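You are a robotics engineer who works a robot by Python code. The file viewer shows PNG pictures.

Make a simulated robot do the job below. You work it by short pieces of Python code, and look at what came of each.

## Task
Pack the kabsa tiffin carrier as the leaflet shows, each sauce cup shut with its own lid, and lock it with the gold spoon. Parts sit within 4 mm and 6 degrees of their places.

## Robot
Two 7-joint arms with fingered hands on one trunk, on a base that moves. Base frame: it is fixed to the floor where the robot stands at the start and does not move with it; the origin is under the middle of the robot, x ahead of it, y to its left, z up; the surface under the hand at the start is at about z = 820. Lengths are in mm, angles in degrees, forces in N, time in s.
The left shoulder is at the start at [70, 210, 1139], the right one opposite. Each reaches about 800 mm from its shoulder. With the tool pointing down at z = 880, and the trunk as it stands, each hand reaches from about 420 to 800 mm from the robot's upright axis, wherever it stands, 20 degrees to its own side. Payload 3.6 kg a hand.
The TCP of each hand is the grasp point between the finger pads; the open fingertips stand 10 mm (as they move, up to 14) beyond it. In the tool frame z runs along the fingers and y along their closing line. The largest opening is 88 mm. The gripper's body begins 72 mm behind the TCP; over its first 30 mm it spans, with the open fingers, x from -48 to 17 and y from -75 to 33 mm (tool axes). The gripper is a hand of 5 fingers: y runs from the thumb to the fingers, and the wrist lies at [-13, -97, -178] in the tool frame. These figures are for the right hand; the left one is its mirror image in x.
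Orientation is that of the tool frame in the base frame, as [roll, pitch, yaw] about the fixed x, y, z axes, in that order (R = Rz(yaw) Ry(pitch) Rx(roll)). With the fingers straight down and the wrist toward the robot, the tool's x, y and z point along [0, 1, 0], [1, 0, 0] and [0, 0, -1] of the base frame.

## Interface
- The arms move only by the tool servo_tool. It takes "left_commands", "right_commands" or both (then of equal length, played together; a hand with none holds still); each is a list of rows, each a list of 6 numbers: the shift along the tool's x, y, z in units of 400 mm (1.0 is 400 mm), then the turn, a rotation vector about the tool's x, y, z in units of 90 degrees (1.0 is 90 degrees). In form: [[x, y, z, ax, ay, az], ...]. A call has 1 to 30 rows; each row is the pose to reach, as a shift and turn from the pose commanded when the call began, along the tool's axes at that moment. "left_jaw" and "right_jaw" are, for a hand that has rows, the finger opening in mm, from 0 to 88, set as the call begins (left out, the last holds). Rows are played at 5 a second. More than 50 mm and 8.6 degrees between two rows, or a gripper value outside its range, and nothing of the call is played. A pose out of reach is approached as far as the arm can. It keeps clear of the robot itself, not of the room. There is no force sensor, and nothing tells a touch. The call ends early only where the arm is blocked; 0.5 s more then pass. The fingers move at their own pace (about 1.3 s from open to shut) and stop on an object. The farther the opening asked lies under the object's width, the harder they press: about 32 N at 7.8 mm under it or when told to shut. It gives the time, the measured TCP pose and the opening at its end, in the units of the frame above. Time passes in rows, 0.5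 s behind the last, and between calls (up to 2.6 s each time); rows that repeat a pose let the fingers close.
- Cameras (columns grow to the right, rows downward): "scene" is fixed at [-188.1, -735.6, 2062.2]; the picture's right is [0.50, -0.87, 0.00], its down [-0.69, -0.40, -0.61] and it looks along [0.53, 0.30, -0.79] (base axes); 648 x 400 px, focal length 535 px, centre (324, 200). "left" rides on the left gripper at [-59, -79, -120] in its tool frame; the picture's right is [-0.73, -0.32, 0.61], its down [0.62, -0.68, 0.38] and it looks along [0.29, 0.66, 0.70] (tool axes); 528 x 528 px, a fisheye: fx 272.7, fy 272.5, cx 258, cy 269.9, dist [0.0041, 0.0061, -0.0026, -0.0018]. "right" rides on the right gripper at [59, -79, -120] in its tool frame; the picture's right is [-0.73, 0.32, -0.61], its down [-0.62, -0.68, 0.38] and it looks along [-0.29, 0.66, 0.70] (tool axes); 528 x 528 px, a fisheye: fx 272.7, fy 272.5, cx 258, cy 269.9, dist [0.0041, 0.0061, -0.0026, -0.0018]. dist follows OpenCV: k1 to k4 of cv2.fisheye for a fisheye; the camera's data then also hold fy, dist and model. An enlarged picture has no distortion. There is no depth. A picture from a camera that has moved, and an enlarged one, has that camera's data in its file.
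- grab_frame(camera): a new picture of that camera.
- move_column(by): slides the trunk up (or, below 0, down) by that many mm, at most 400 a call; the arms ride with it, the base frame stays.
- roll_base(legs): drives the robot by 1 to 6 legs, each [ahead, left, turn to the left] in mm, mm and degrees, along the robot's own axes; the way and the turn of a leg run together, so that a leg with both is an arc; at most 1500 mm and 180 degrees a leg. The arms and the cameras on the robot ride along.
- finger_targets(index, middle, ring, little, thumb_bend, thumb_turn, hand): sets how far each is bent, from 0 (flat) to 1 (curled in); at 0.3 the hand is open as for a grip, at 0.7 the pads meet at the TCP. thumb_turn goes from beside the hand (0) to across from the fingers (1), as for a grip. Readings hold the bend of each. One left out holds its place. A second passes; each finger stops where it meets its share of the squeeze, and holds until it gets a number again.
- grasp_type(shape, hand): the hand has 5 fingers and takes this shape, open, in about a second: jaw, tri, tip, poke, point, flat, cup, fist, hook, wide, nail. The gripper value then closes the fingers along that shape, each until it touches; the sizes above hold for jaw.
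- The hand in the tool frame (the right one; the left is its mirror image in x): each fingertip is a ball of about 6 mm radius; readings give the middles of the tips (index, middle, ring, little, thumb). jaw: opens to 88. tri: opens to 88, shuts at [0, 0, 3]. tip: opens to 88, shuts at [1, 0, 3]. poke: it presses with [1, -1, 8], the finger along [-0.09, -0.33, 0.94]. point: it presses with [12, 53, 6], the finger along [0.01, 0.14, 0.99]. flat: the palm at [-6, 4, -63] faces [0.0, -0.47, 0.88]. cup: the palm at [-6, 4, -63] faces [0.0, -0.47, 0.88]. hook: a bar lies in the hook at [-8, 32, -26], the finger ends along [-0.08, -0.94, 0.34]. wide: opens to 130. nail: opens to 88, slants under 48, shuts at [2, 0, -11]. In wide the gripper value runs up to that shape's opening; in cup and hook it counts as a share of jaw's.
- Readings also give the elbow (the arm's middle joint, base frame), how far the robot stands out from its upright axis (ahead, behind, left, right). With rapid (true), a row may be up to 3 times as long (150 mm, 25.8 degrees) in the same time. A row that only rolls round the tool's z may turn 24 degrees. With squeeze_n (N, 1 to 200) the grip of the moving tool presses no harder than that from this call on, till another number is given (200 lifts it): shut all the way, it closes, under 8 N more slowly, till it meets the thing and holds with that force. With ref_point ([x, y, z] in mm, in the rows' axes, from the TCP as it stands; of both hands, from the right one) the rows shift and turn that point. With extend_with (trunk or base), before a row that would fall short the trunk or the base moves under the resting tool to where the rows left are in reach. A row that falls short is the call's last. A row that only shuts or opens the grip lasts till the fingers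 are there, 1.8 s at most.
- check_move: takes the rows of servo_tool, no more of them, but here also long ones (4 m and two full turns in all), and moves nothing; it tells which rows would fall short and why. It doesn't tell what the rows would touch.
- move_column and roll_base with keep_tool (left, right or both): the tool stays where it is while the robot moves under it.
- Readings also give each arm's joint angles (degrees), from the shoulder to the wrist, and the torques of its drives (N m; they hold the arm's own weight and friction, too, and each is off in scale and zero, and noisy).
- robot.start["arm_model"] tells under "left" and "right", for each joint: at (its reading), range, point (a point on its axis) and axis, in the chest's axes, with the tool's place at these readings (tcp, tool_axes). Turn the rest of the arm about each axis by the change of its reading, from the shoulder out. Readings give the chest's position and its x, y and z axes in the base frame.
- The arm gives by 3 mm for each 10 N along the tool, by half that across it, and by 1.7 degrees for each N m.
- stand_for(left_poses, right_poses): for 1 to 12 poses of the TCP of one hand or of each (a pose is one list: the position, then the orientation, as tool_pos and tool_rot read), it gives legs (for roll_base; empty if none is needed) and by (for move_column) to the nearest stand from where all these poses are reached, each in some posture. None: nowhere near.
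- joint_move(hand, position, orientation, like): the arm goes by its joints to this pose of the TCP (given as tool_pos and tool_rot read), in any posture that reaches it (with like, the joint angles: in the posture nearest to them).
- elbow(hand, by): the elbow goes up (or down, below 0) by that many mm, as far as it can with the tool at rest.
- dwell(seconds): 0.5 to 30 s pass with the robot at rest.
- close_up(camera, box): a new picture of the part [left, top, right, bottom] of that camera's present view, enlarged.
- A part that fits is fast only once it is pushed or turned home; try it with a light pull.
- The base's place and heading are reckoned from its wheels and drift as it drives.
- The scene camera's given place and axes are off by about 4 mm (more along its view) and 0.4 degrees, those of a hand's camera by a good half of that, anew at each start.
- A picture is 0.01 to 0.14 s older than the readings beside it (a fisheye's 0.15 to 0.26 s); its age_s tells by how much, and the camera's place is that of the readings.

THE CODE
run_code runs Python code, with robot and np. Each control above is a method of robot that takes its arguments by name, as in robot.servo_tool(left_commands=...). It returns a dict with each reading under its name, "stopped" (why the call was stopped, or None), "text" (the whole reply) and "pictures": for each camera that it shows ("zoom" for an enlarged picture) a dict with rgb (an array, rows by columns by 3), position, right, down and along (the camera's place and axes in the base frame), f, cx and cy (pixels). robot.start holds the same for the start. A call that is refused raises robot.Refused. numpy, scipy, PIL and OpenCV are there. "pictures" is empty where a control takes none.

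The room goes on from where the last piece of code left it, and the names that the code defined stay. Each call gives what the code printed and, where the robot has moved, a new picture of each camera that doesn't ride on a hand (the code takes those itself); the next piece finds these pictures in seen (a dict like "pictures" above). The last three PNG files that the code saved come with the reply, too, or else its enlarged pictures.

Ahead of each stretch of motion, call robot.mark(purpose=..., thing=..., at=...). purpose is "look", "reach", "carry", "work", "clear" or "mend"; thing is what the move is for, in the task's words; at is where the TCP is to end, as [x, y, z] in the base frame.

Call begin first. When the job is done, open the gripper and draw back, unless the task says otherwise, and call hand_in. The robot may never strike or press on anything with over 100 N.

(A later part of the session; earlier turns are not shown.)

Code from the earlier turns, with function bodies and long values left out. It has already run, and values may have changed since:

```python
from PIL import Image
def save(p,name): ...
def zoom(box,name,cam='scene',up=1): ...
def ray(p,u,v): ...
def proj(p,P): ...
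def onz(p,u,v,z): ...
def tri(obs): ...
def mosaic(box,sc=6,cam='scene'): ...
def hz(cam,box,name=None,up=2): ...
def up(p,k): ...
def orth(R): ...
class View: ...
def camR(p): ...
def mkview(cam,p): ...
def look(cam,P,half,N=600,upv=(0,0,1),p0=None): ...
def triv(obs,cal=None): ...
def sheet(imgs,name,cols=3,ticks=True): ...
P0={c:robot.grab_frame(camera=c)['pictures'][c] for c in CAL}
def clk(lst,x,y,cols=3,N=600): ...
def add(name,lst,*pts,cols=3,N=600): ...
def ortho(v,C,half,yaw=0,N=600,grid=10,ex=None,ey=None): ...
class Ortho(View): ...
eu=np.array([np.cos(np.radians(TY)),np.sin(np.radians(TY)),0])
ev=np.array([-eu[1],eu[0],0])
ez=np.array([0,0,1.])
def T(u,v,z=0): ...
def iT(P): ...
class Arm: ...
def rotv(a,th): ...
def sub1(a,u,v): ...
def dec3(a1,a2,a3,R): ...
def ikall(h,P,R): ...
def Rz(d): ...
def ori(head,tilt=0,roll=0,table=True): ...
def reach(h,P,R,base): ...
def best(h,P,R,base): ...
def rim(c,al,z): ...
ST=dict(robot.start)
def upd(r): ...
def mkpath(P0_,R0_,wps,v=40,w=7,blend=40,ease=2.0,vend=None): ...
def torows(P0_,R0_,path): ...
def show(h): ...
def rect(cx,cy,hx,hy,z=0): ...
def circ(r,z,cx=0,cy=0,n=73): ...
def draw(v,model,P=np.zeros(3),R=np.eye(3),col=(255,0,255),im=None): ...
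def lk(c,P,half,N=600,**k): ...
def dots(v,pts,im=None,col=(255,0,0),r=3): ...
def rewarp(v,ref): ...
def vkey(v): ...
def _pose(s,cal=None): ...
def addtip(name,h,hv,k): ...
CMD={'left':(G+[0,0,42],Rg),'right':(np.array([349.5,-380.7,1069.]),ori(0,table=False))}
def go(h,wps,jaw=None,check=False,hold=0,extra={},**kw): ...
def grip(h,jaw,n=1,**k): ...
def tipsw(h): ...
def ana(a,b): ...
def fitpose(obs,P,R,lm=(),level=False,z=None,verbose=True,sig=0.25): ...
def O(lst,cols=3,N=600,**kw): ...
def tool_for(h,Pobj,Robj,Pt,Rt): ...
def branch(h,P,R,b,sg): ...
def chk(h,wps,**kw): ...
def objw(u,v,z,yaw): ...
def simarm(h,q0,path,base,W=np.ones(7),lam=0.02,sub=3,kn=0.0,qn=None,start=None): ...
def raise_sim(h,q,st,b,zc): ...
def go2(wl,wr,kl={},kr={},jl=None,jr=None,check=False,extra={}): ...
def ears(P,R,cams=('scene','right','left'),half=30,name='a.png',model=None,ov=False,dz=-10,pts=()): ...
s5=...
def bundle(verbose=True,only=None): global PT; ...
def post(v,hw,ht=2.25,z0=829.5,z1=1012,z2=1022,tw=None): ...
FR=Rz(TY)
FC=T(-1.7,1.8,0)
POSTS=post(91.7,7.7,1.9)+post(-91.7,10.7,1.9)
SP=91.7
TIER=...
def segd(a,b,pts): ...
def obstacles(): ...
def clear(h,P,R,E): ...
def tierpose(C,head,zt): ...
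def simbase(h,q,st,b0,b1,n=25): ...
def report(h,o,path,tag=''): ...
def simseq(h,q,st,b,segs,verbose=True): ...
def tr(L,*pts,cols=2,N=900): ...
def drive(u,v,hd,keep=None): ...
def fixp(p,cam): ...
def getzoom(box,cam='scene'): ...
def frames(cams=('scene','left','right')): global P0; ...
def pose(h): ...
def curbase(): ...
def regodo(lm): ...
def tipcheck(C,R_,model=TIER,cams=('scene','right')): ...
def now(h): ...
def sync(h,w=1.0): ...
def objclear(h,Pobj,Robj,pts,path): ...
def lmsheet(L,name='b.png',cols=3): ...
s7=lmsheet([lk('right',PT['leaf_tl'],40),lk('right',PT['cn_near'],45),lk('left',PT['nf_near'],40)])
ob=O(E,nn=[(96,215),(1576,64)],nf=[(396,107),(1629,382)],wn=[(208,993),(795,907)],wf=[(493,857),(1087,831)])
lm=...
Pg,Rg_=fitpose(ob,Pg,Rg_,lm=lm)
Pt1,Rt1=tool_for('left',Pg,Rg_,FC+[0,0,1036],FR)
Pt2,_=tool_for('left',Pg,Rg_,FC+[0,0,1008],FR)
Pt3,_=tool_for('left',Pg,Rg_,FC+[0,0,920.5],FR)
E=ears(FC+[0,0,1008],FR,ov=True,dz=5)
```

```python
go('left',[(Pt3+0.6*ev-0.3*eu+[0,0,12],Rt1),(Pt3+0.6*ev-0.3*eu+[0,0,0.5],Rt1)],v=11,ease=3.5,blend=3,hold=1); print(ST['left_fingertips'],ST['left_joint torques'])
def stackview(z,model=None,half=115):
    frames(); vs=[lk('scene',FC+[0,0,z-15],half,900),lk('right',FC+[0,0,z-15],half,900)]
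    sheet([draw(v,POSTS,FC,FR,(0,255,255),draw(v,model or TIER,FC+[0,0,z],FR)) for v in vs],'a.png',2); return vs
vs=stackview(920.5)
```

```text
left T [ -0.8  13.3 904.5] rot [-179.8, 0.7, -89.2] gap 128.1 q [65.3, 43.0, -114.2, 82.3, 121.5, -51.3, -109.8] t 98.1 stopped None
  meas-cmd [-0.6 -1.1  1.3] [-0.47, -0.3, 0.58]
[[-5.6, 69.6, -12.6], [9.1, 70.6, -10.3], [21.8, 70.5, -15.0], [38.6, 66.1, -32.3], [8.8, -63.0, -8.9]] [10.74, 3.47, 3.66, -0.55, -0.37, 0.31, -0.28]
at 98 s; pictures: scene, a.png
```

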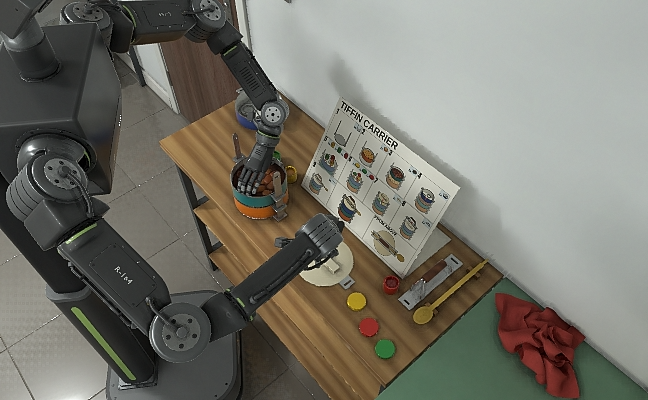

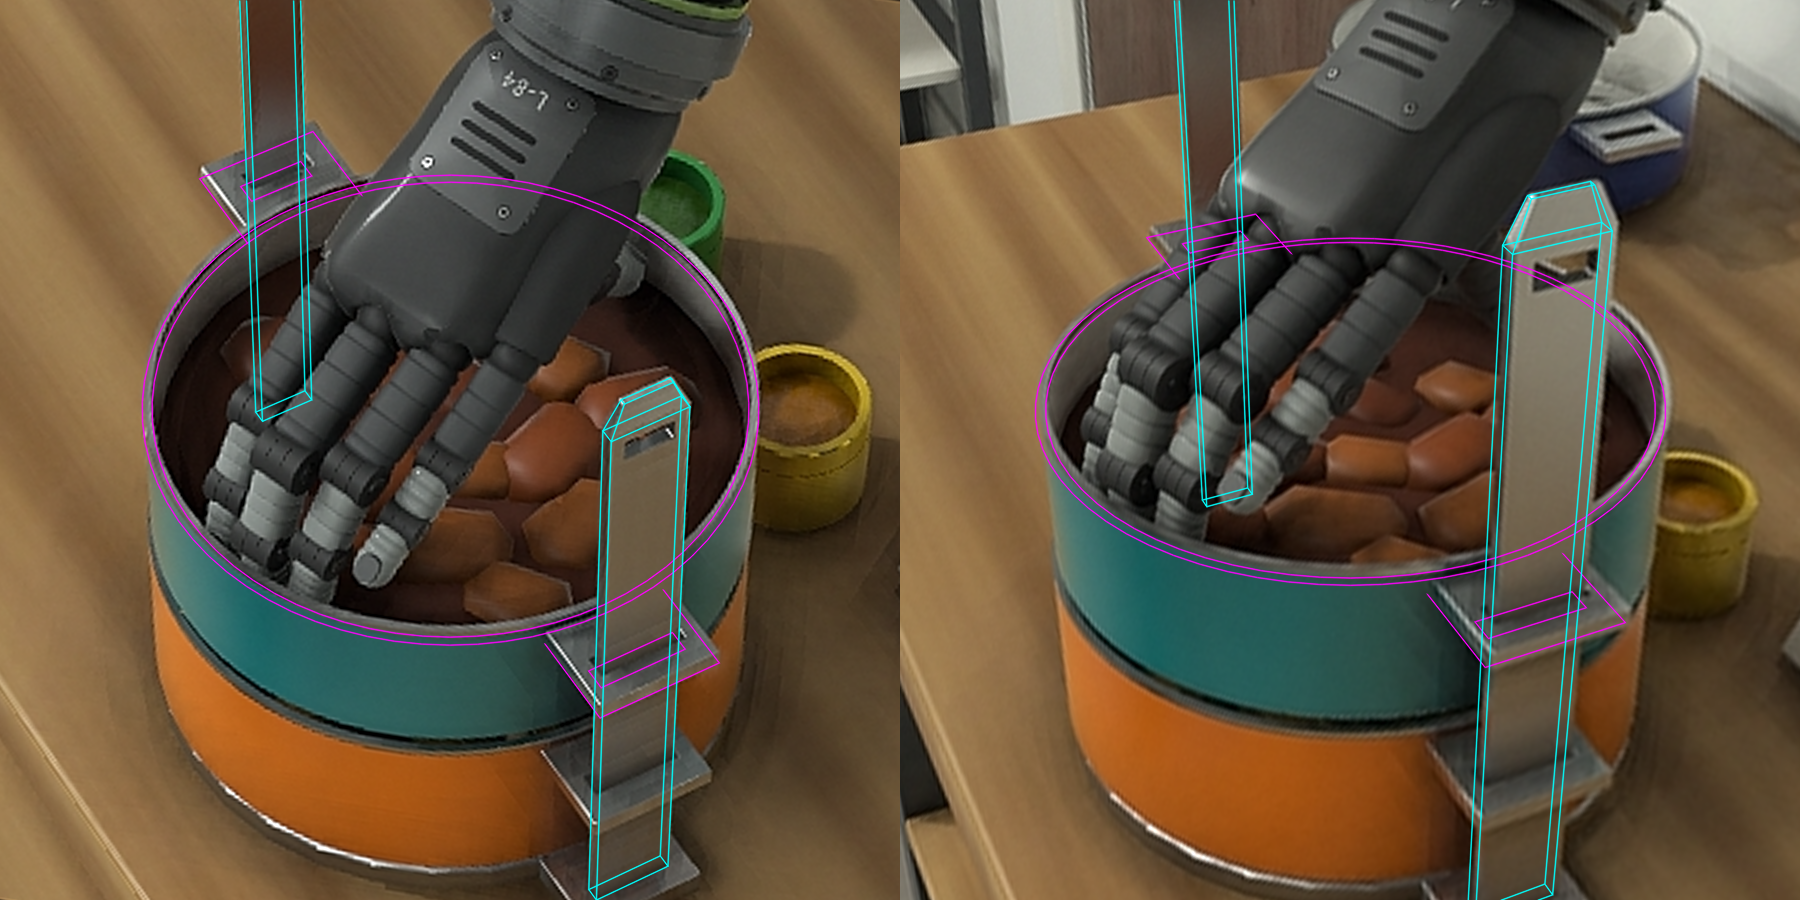

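```python
frames(); now('left')
L=[lk('right',FC+[0,0,885]-78*ev*0.6-78*eu*0.8,25),lk('right',FC+[0,0,905]-92*ev,35),lk('right',FC+[0,0,885]-78*eu*0.95+78*0.3*ev,25),
   lk('scene',FC+[0,0,885]-78*ev*0.6-78*eu*0.8,25),lk('scene',FC+[0,0,905]-92*ev,35),lk('left',FC+[0,0,915]+92*ev,35)]
sheet([draw(v,[circ(78,880),circ(78,884),circ(78,924.5),circ(78,928.5)],FC,FR) if i in(0,2,3) else v.img for i,v in enumerate(L)],'a.png')
```

```text
now [ -0.6  13.3 906. ] now-cmd [-0.4 -1.1  2.8] [-0.45, -0.36, 0.54]
at 98 s; pictures: a.png
```

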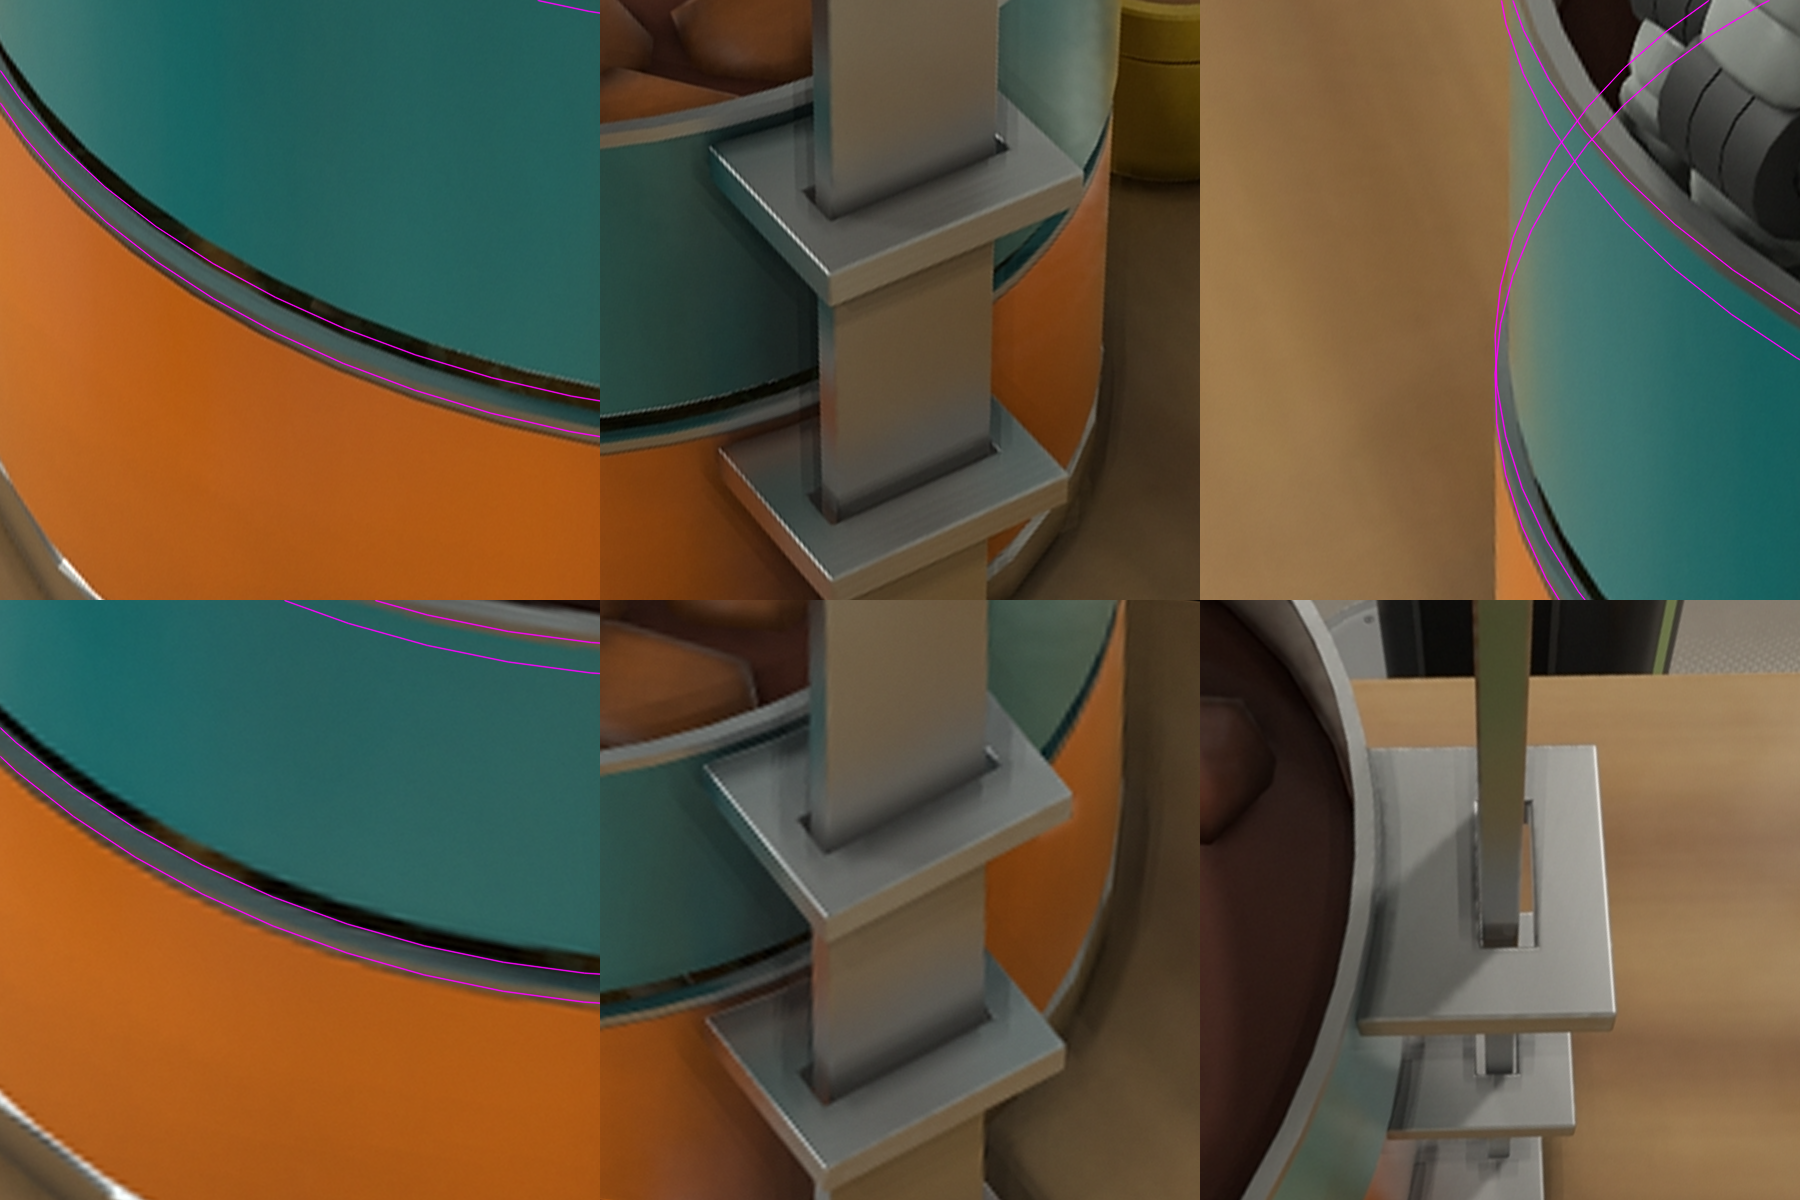

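```python
Pn,Rn=CMD['left']
go('left',[(Pn-1.0*ev+0.3*eu-[0,0,3],Rn)],v=1.5,ease=1,hold=1); print(ST['left_fingertips'],ST['left_joint torques'])
frames(); now('left')
L=[lk('right',FC+[0,0,885]-78*ev*0.6-78*eu*0.8,25),lk('right',FC+[0,0,905]-92*ev,35),lk('right',FC+[0,0,885]-78*eu*0.95+78*0.3*ev,25),
   lk('scene',FC+[0,0,885]-78*ev*0.6-78*eu*0.8,25),lk('scene',FC+[0,0,905]-92*ev,35),lk('left',FC+[0,0,915]+92*ev,35)]
sheet([draw(v,[circ(78,880),circ(78,884),circ(78,924.5),circ(78,928.5)],FC,FR) if i in(0,2,3) else v.img for i,v in enumerate(L)],'a.png')
```

```text
left T [ -1.   13.  904.4] rot [-179.9, 0.6, -89.5] gap 128.2 q [65.0, 42.8, -113.8, 81.8, 121.8, -51.7, -110.4] t 99.6 stopped None
  meas-cmd [-1.2 -0.4  4.2] [-0.6, -0.24, 0.28]
[[-5.6, 69.6, -12.6], [9.1, 70.6, -10.3], [22.9, 70.9, -13.6], [38.6, 66.1, -32.3], [8.2, -63.2, -9.0]] [9.21, 1.65, 2.43, -0.46, -0.58, 1.26, -0.14]
now [ -0.2  11.7 905.8] now-cmd [-0.3 -1.7  5.6] [-0.58, -0.09, 0.23]
at 100 s; pictures: scene, a.png
```

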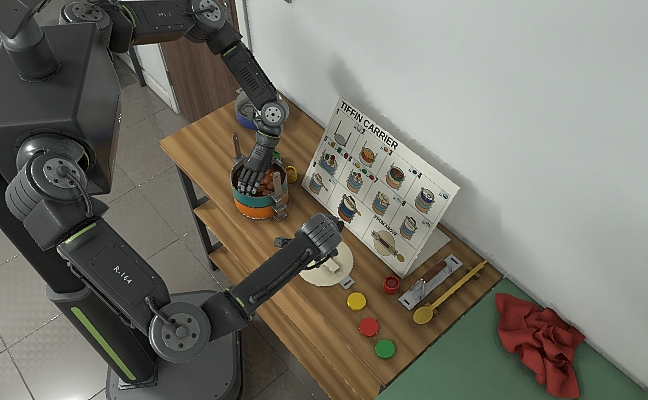

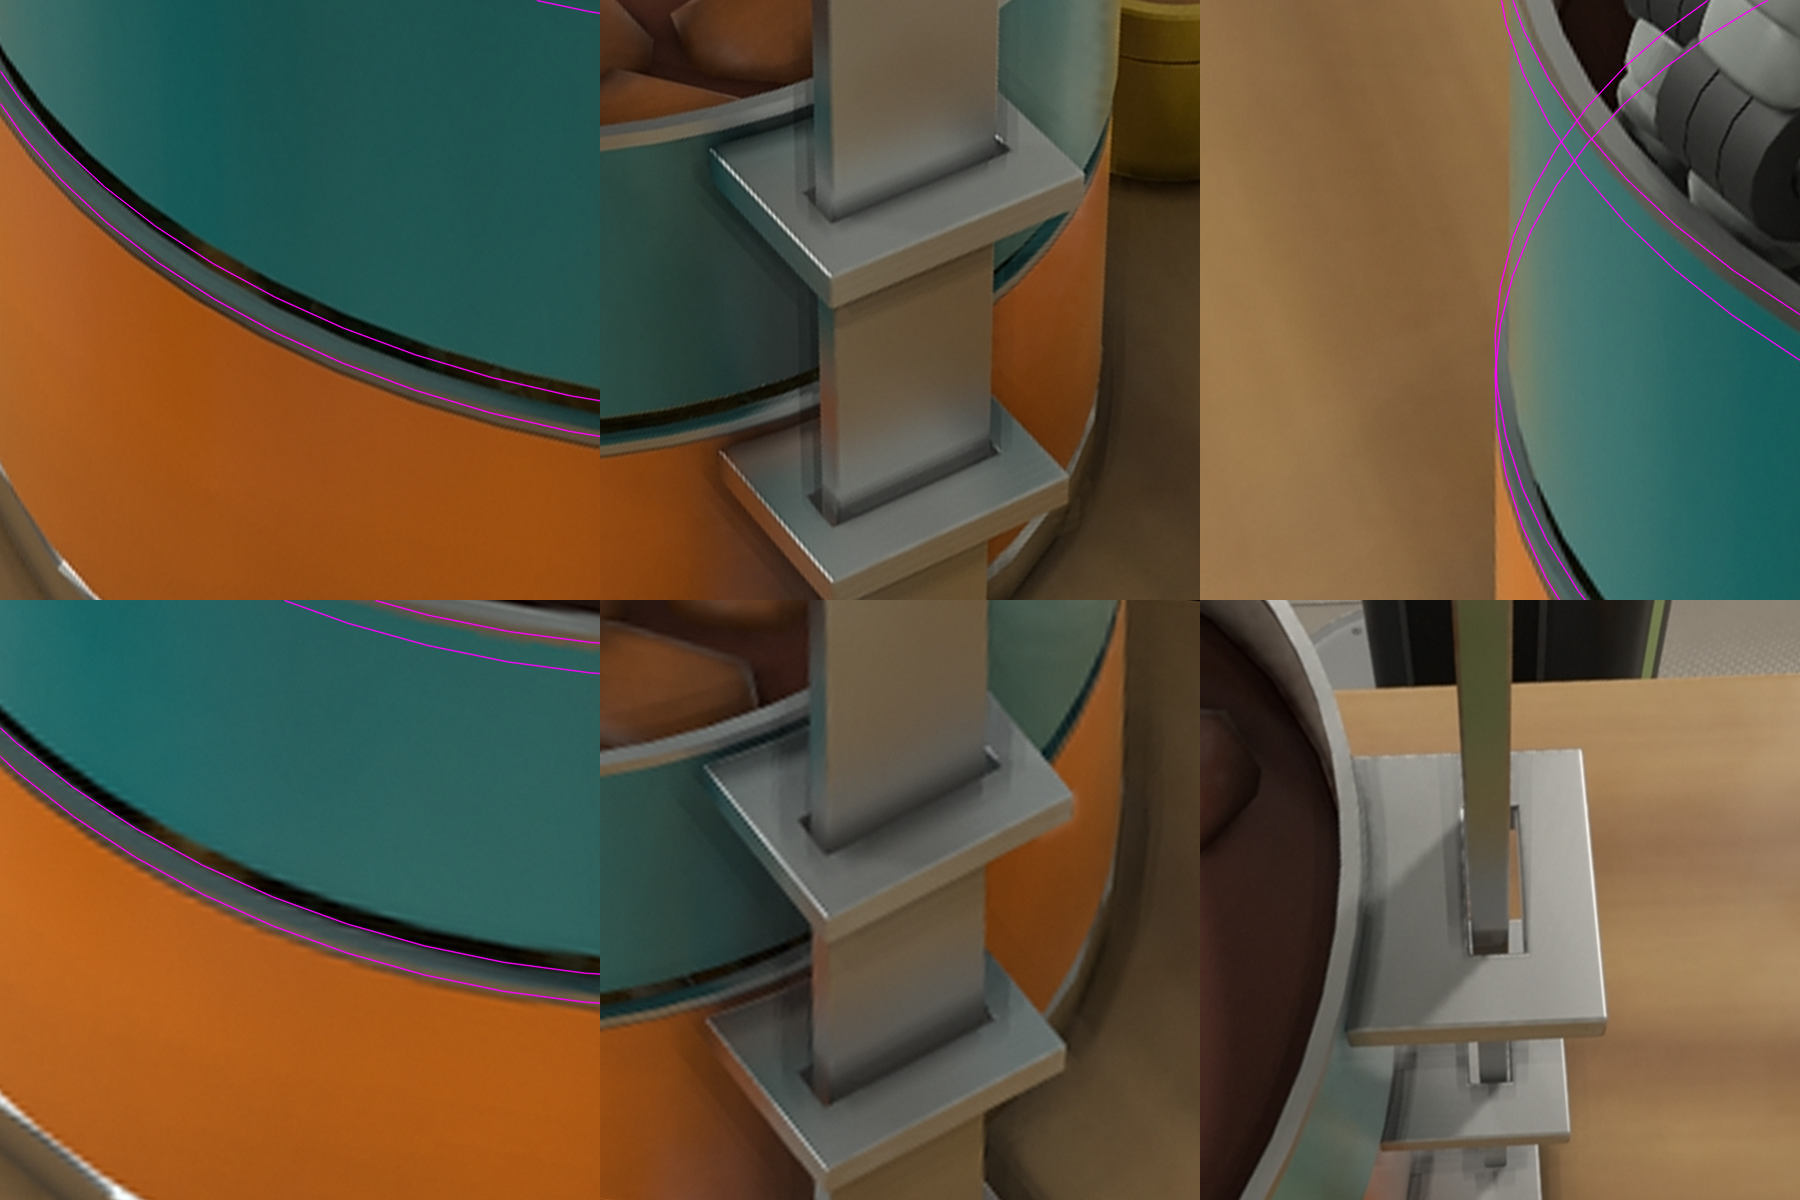

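```python
go('left',[(CMD['left'][0]+[0,0,5],Rn)],v=3,ease=0.7); print(ST['left_joint torques'])
frames()
s8=[lk('right',T(-2,-232,838),30),lk('scene',T(-2,-325,838),30),lk('right',T(-2,-325,838),30),
    lk('right',T(-2,-90,1008),18),lk('scene',T(-2,-90,1008),18),lk('scene',T(76,-508,826),30),
    lk('right',FC+[0,0,905]+92*ev-10*eu,45),lk('scene',FC+[0,0,885]+78*eu*0.9-78*0.4*ev,25),lk('scene',FC+[0,0,885]-78*eu*0.97,25)]
sheet(s8,'a.png')
```

```text
left T [  0.1  13.1 904.6] rot [-179.8, 1.0, -89.8] gap 128.2 q [65.2, 42.8, -114.0, 82.2, 121.3, -51.8, -109.7] t 100.7 stopped None
  meas-cmd [-0.  -0.4 -0.6] [-0.19, -0.21, -0.02]
[13.88, 3.63, 5.76, 0.09, 0.25, 0.25, 0.06]
at 101 s; pictures: scene, a.png
```

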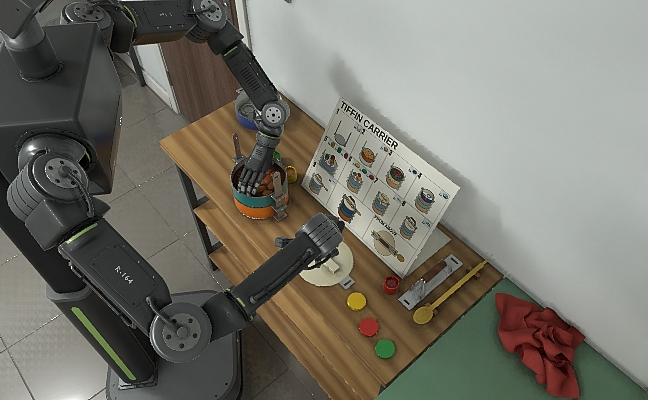

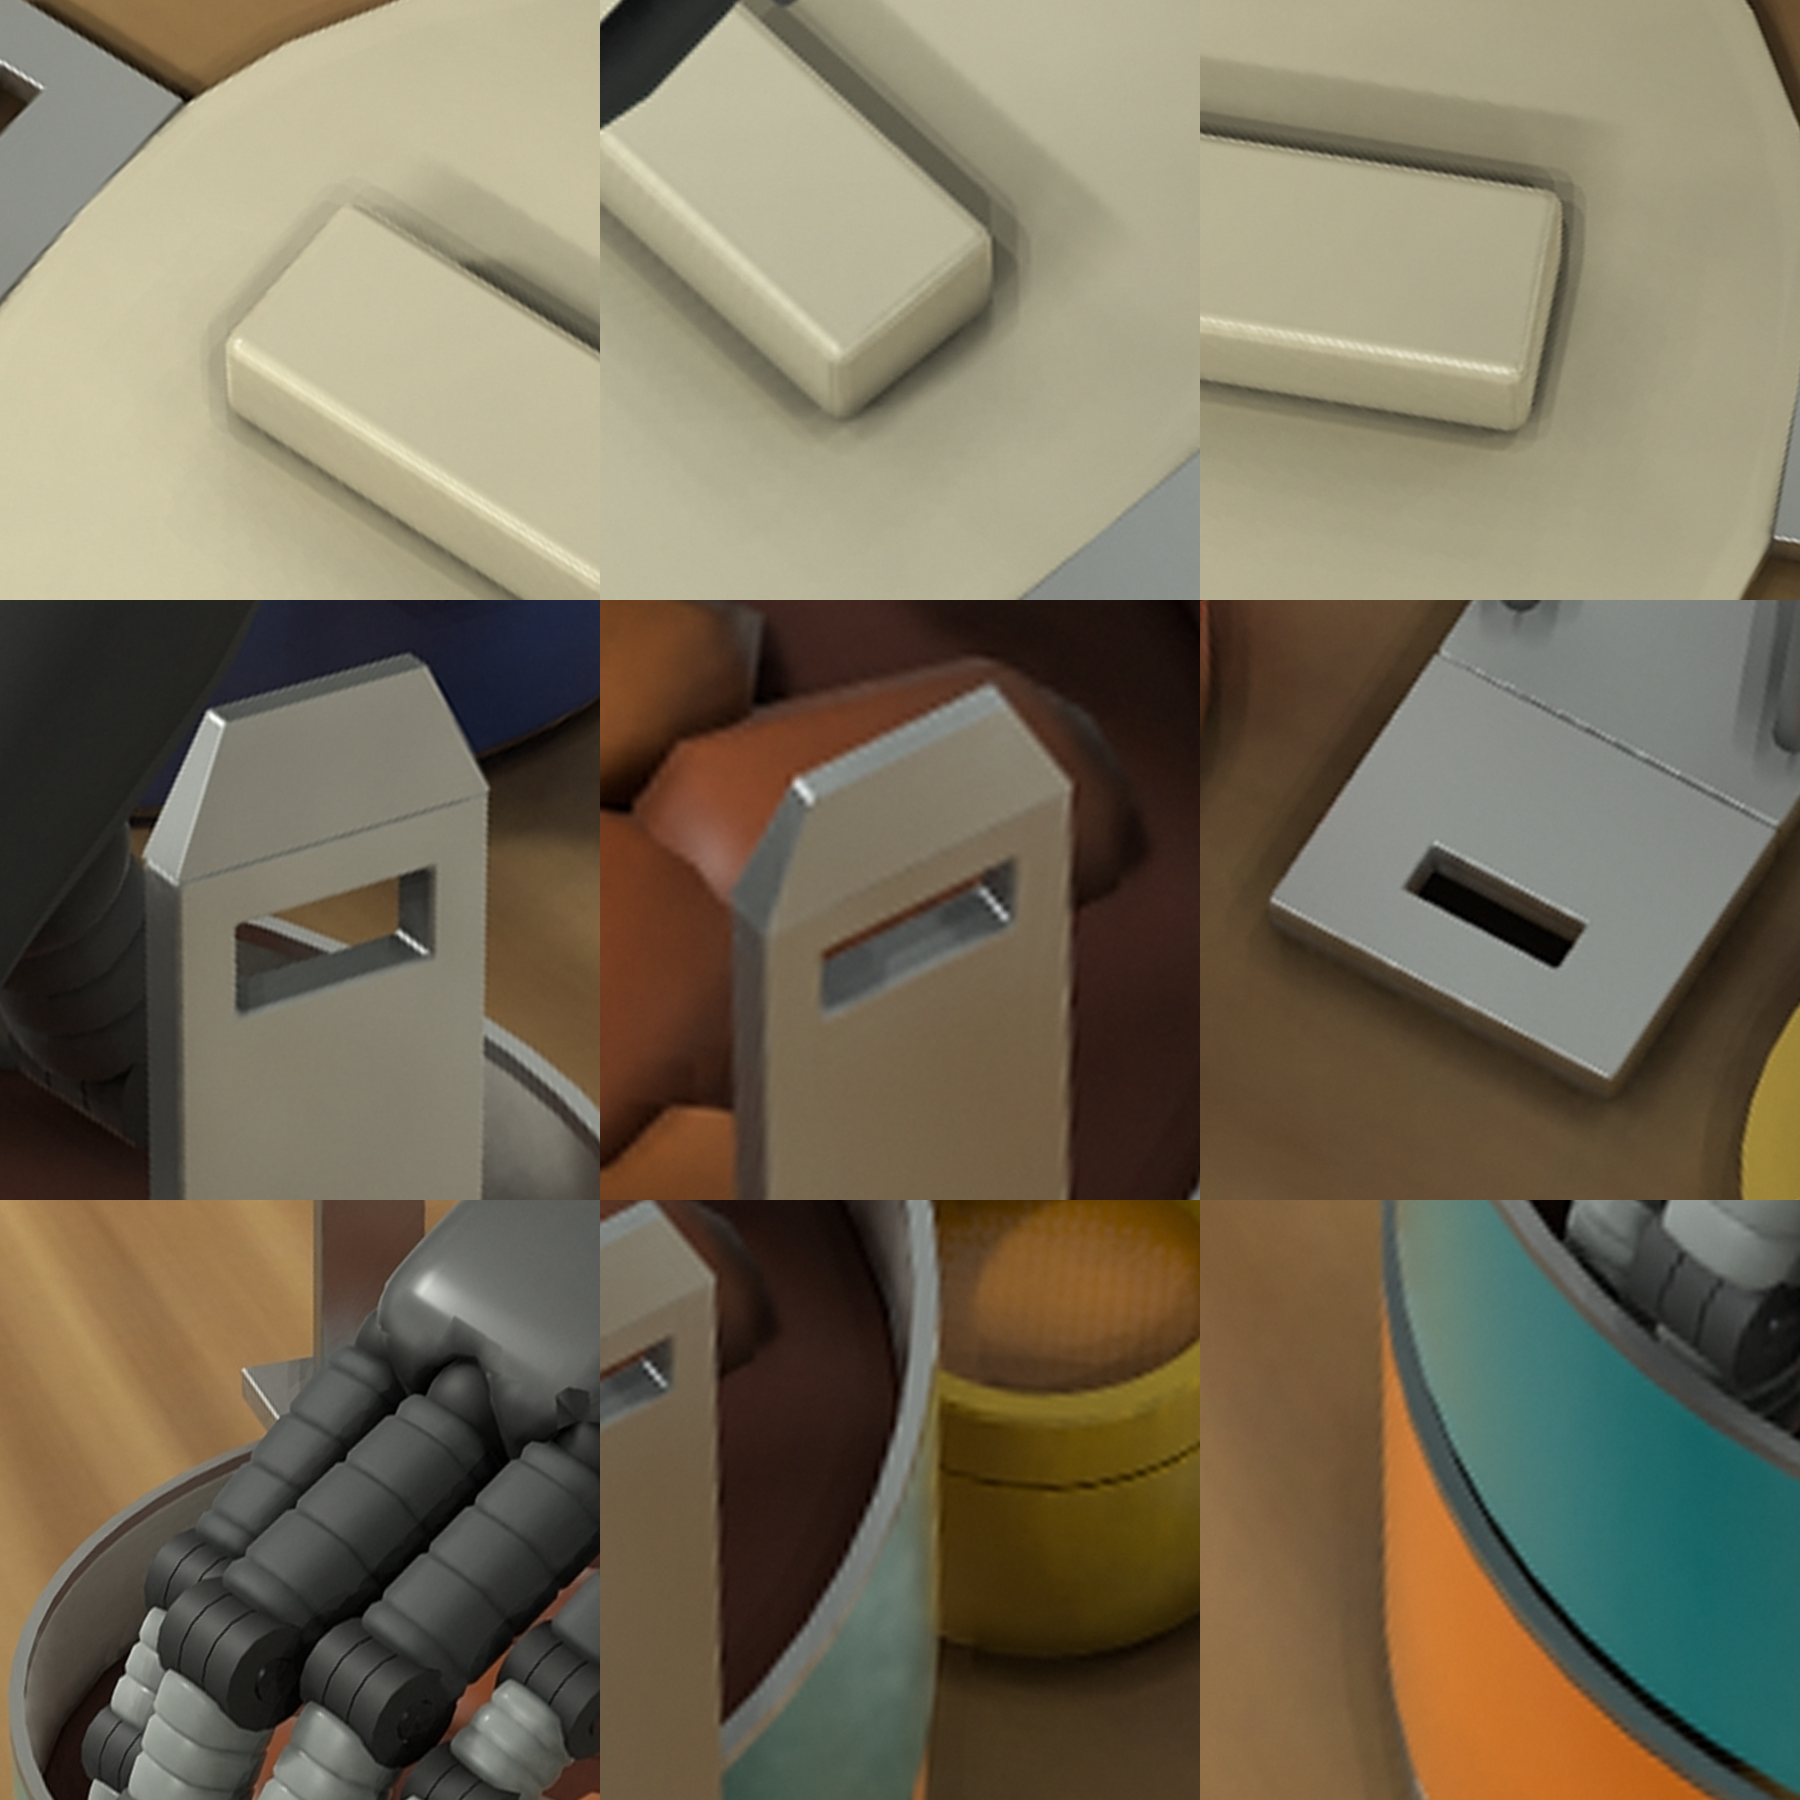

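```python
for xy in[(236,922),(436,864),(434,956),(237,1017),(820,954),(1017,855),(1015,920),(822,1020),(182,882),(488,793),(770,935),(1070,787),(218,722),(808,795)]:
    v,u,w=clk(s8,*xy); print(xy,np.round(iT(v.onplane(u,w,T(0,-91.8),ev)),1))
def vheight(L,top,bot,z):
    v,u,w=clk(L,*bot); B=v.onz(u,w,z); v,u,w=clk(L,*top); o,d=v.ray(u,w); n=np.r_[d[:2],0]; X=o+d*((B-o)@n)/(d@n); return iT(B),round(X[2]-z,1)
print(vheight(s8,(836,350),(838,420),827),vheight(s8,(238,340),(236,415),827),vheight(s8,(1517,372),(1517,431),827))
print(vheight(s8,(1612,1078),(1612,1098),823),vheight(s5,(1417,407),(1421,448),823),vheight(s5,(1405,997),(1407,1030),823),vheight(s5,(959,1662),(959,1679),823))
print(iT(triv([clk(s8,836,350),clk(s8,1517,372)])[0]))
```

```text
(236, 922) [  -7.6  -91.8 1009. ]
(436, 864) [   6.6  -91.8 1008.8]
(434, 956) [   6.5  -91.8 1002.5]
(237, 1017) [  -7.6  -91.8 1002.5]
(820, 954) [  -8.9  -91.8 1009.2]
(1017, 855) [   5.2  -91.8 1009.4]
(1015, 920) [   5.1  -91.8 1003.4]
(822, 1020) [  -8.7  -91.8 1002.9]
(182, 882) [ -11.3  -91.8 1012.8]
(488, 793) [  10.2  -91.8 1012.6]
(770, 935) [ -12.4  -91.8 1013.2]
(1070, 787) [   9.   -91.8 1013.3]
(218, 722) [  -8.7  -91.8 1022.6]
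(808, 795) [  -9.7  -91.8 1024.4]
(array([ -11.7, -326.3,  827. ]), np.float64(14.2)) (array([ -11.5, -231. ,  827. ]), np.float64(15.0)) (array([ -10.9, -328.4,  827. ]), np.float64(14.1))
(array([  63.9, -528.1,  823. ]), np.float64(4.4)) (array([-18.2, -98.7, 823. ]), np.float64(7.3)) (array([-18.3, -98.5, 823. ]), np.float64(6.7)) (array([ -18.7, -175.2,  823. ]), np.float64(4.6))
[ -14.3 -329.   848. ]
at 101 s; pictures: none, as the robot has not moved
```

```python
import inspect
frames()
Pf=FC+FR@np.array([-78,0,885.])
vs=[lk('scene',FC+[0,0,900],120,900),lk('right',FC+[0,0,900],120,900)]
sheet(vs,'a.png',2)
vs2=[lk('scene',FC+FR@np.array([-55,-55,885.]),40,900),lk('right',FC+FR@np.array([-20,-80,890.]),45,900)]
sheet(vs2,'b.png',2)
show('left');print(ST['left_fingertips'])
```

```text
left T [  0.1  13.1 904.6] rot [-179.8, 1.0, -89.8] gap 128.2 q [65.2, 42.8, -114.0, 82.2, 121.3, -51.8, -109.7] t 100.7 stopped None
[[-5.2, 69.8, -11.8], [9.1, 70.6, -10.3], [24.3, 71.4, -13.4], [38.6, 66.1, -32.3], [7.7, -63.9, -9.5]]
at 101 s; pictures: a.png, b.png
```

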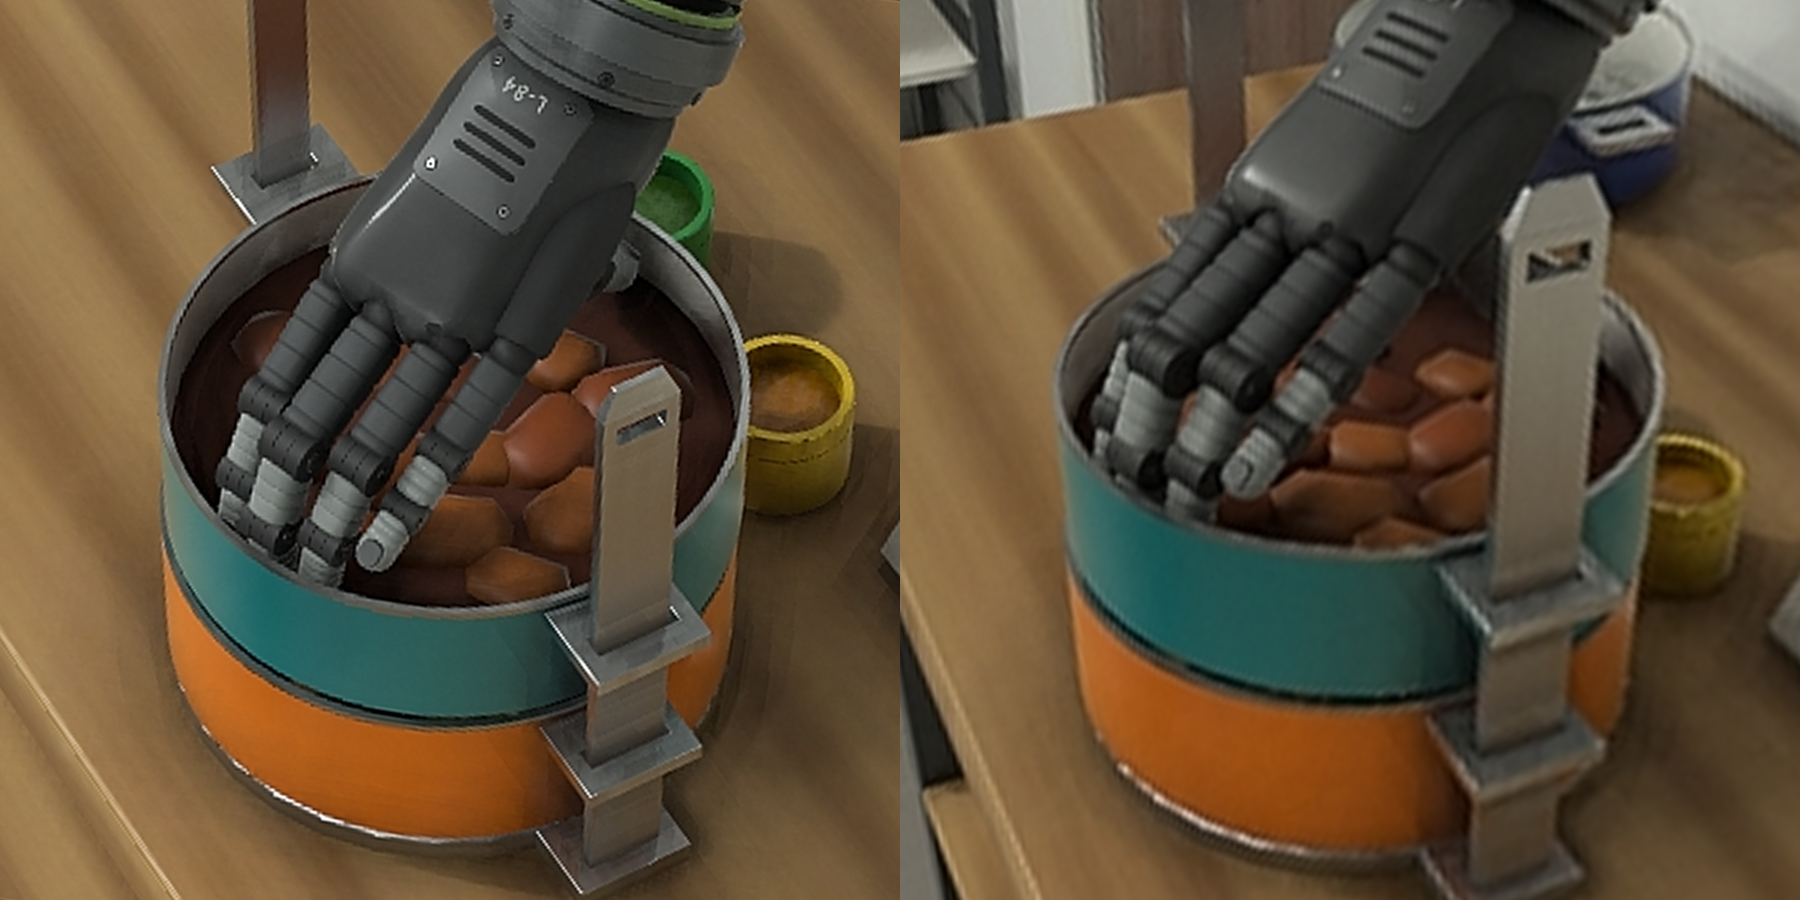

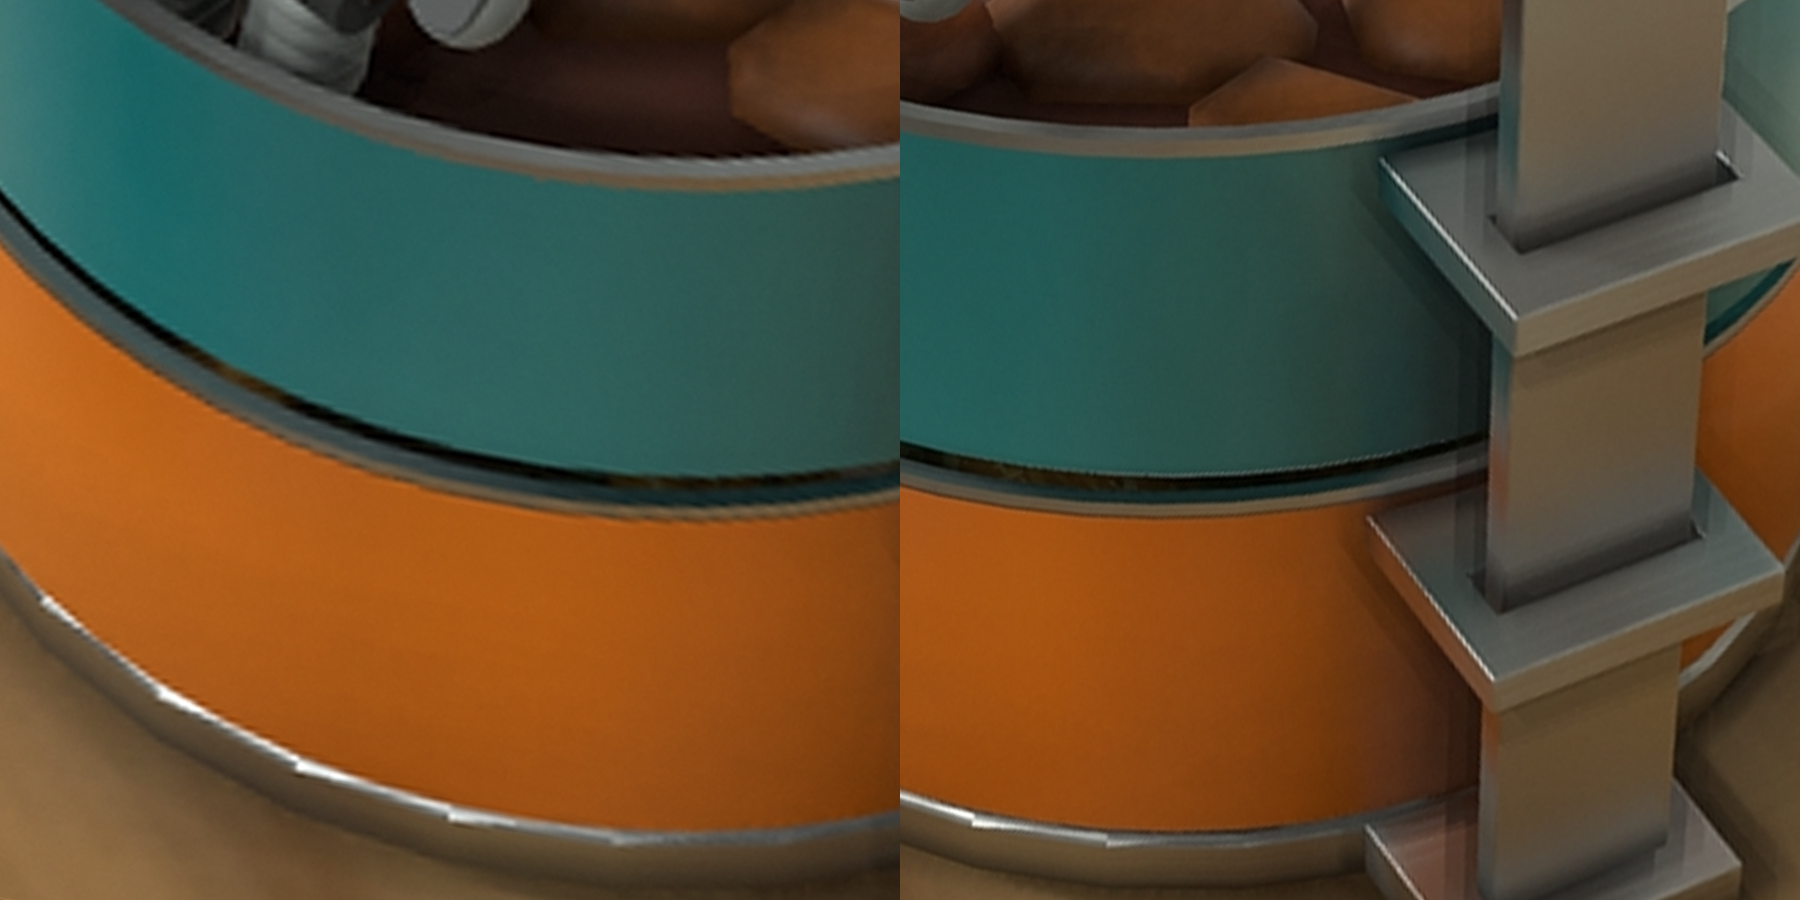

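```python
Pn=FC+FR@np.array([0,91.7,1010.])
vs=[lk('scene',Pn,120,900),lk('right',Pn,120,900)]
sheet(vs,'a.png',2)
Image.fromarray(P0['left']['rgb']).resize((1056,1056)).save('b.png')
```

```text
at 101 s; pictures: a.png, b.png
```

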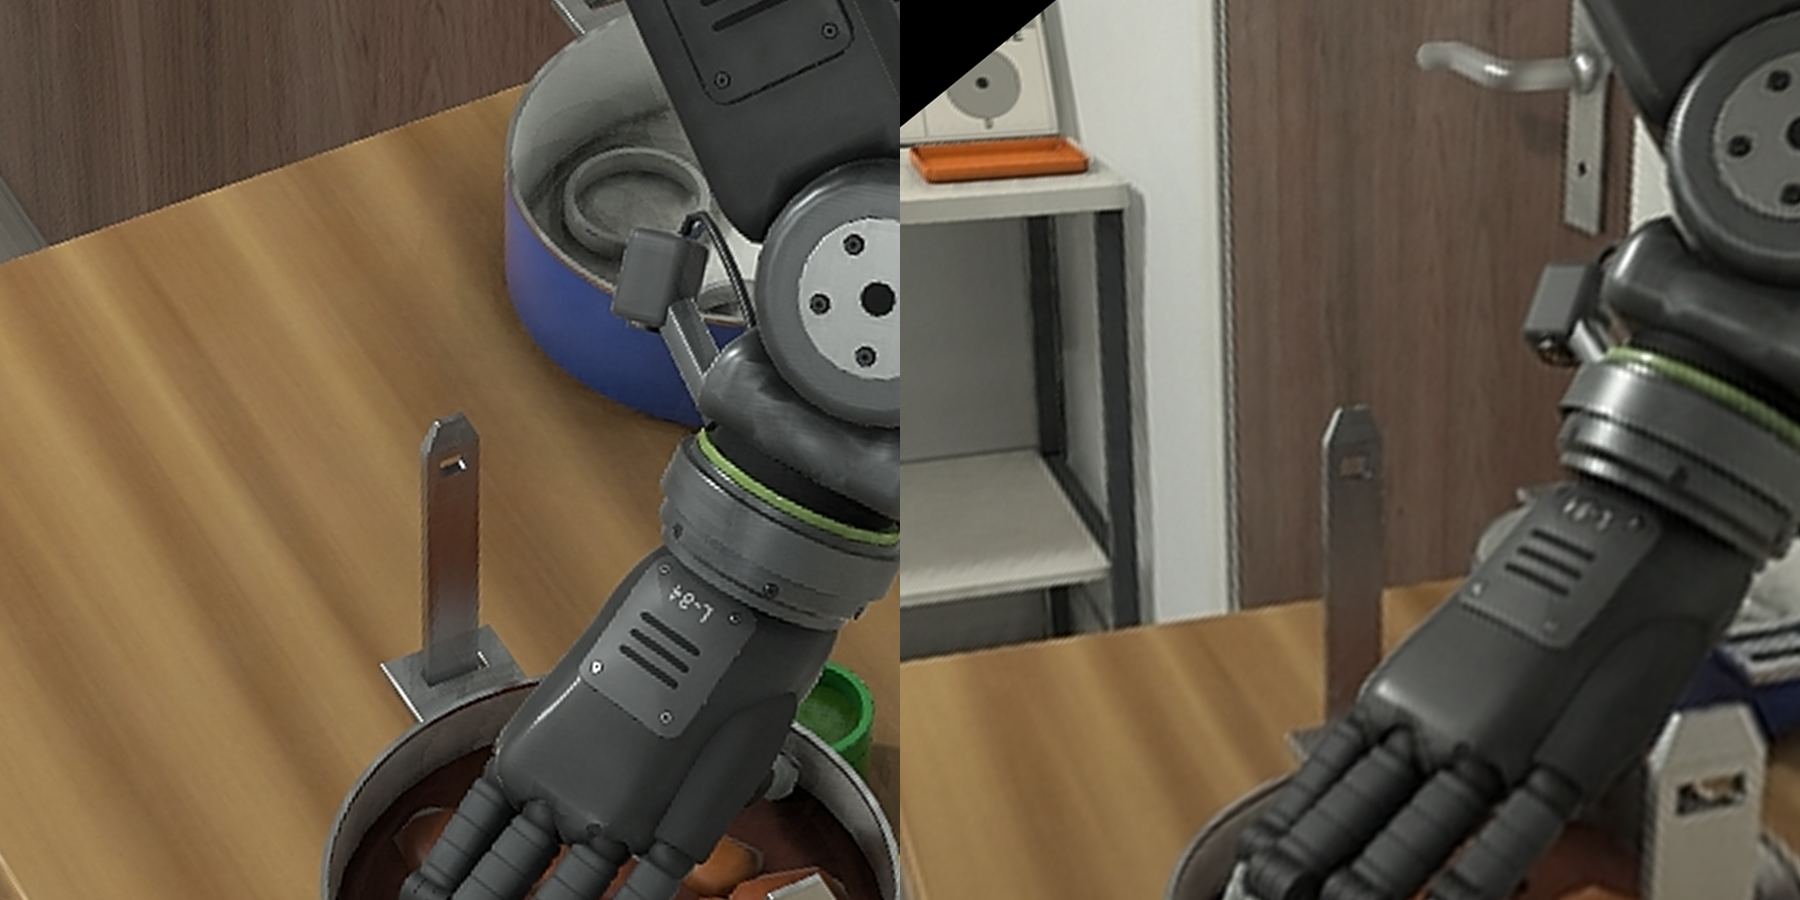

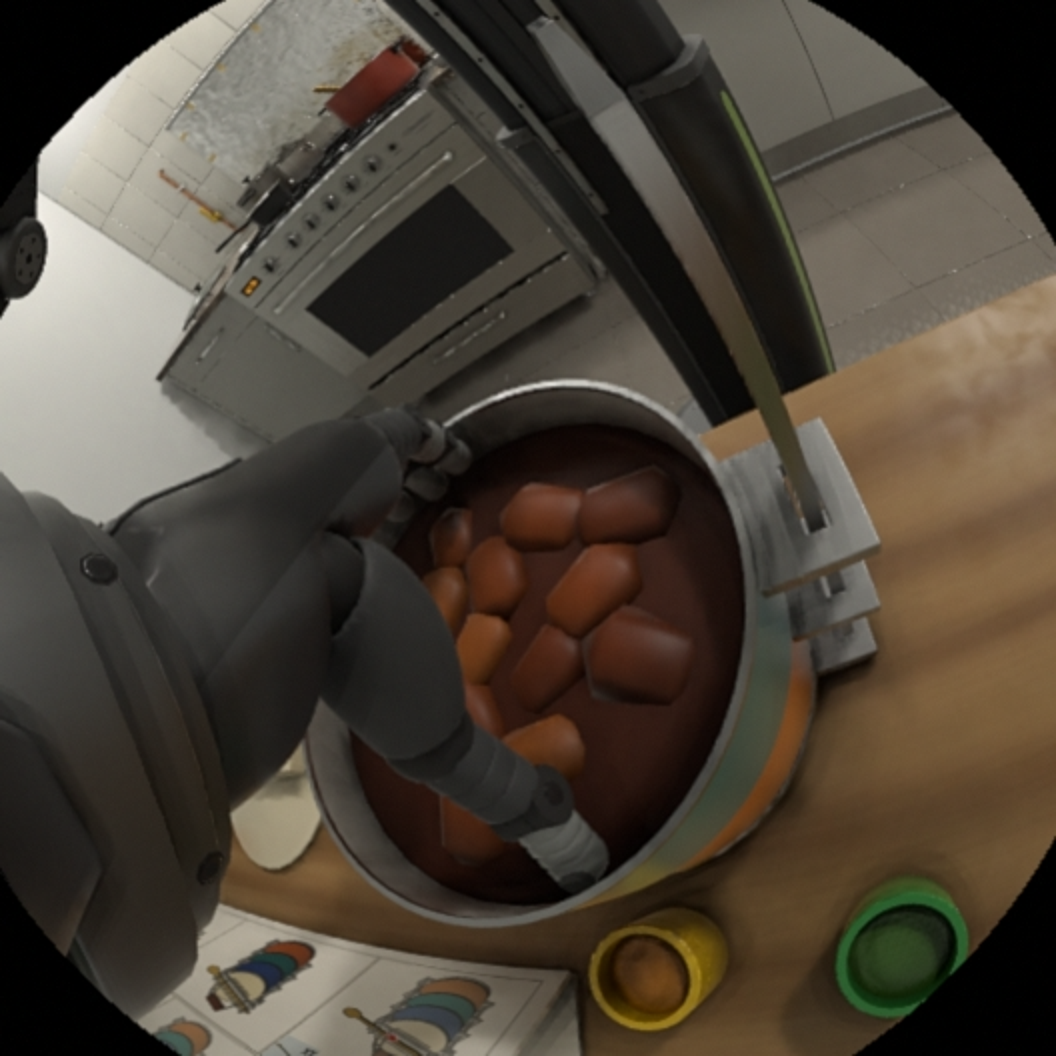

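```python
P,R=CMD['left']; print(iT(P)); now('left')
d=-1.3*ev-0.5*eu
robot.mark(purpose='work',thing='teal stew tier',at=(P+d-5*ez).tolist())
go('left',[(P+d+0.8*ez,R),(P+d-5*ez,R)],v=1.6,blend=0.3,ease=1)
now('left'); print(ST['left_fingertips'])
frames()
vs2=[lk('scene',FC+FR@np.array([-55,-55,885.]),40,900),lk('right',FC+FR@np.array([-20,-80,890.]),45,900)]
sheet(vs2,'b.png',2)
```

```text
[  0.2  13.5 905.2]
now [  0.5  12.5 906.2] now-cmd [ 0.4 -0.9  1. ] [-0.15, -0.13, -0.01]
left T [ -0.3  11.4 904.2] rot [-179.9, 0.6, -89.4] gap 128.1 q [64.8, 42.8, -113.5, 81.9, 121.4, -51.5, -109.9] t 102.4 stopped None
  meas-cmd [-0.  -0.8  4. ] [-0.6, -0.24, 0.38]
now [ -0.9  11.4 905.5] now-cmd [-0.5 -0.7  5.3] [-0.72, -0.28, 0.48]
[[-5.6, 69.6, -13.0], [9.1, 70.6, -10.3], [22.8, 71.2, -14.0], [38.6, 66.1, -32.3], [8.9, -64.0, -9.0]]
at 102 s; pictures: scene, b.png
```

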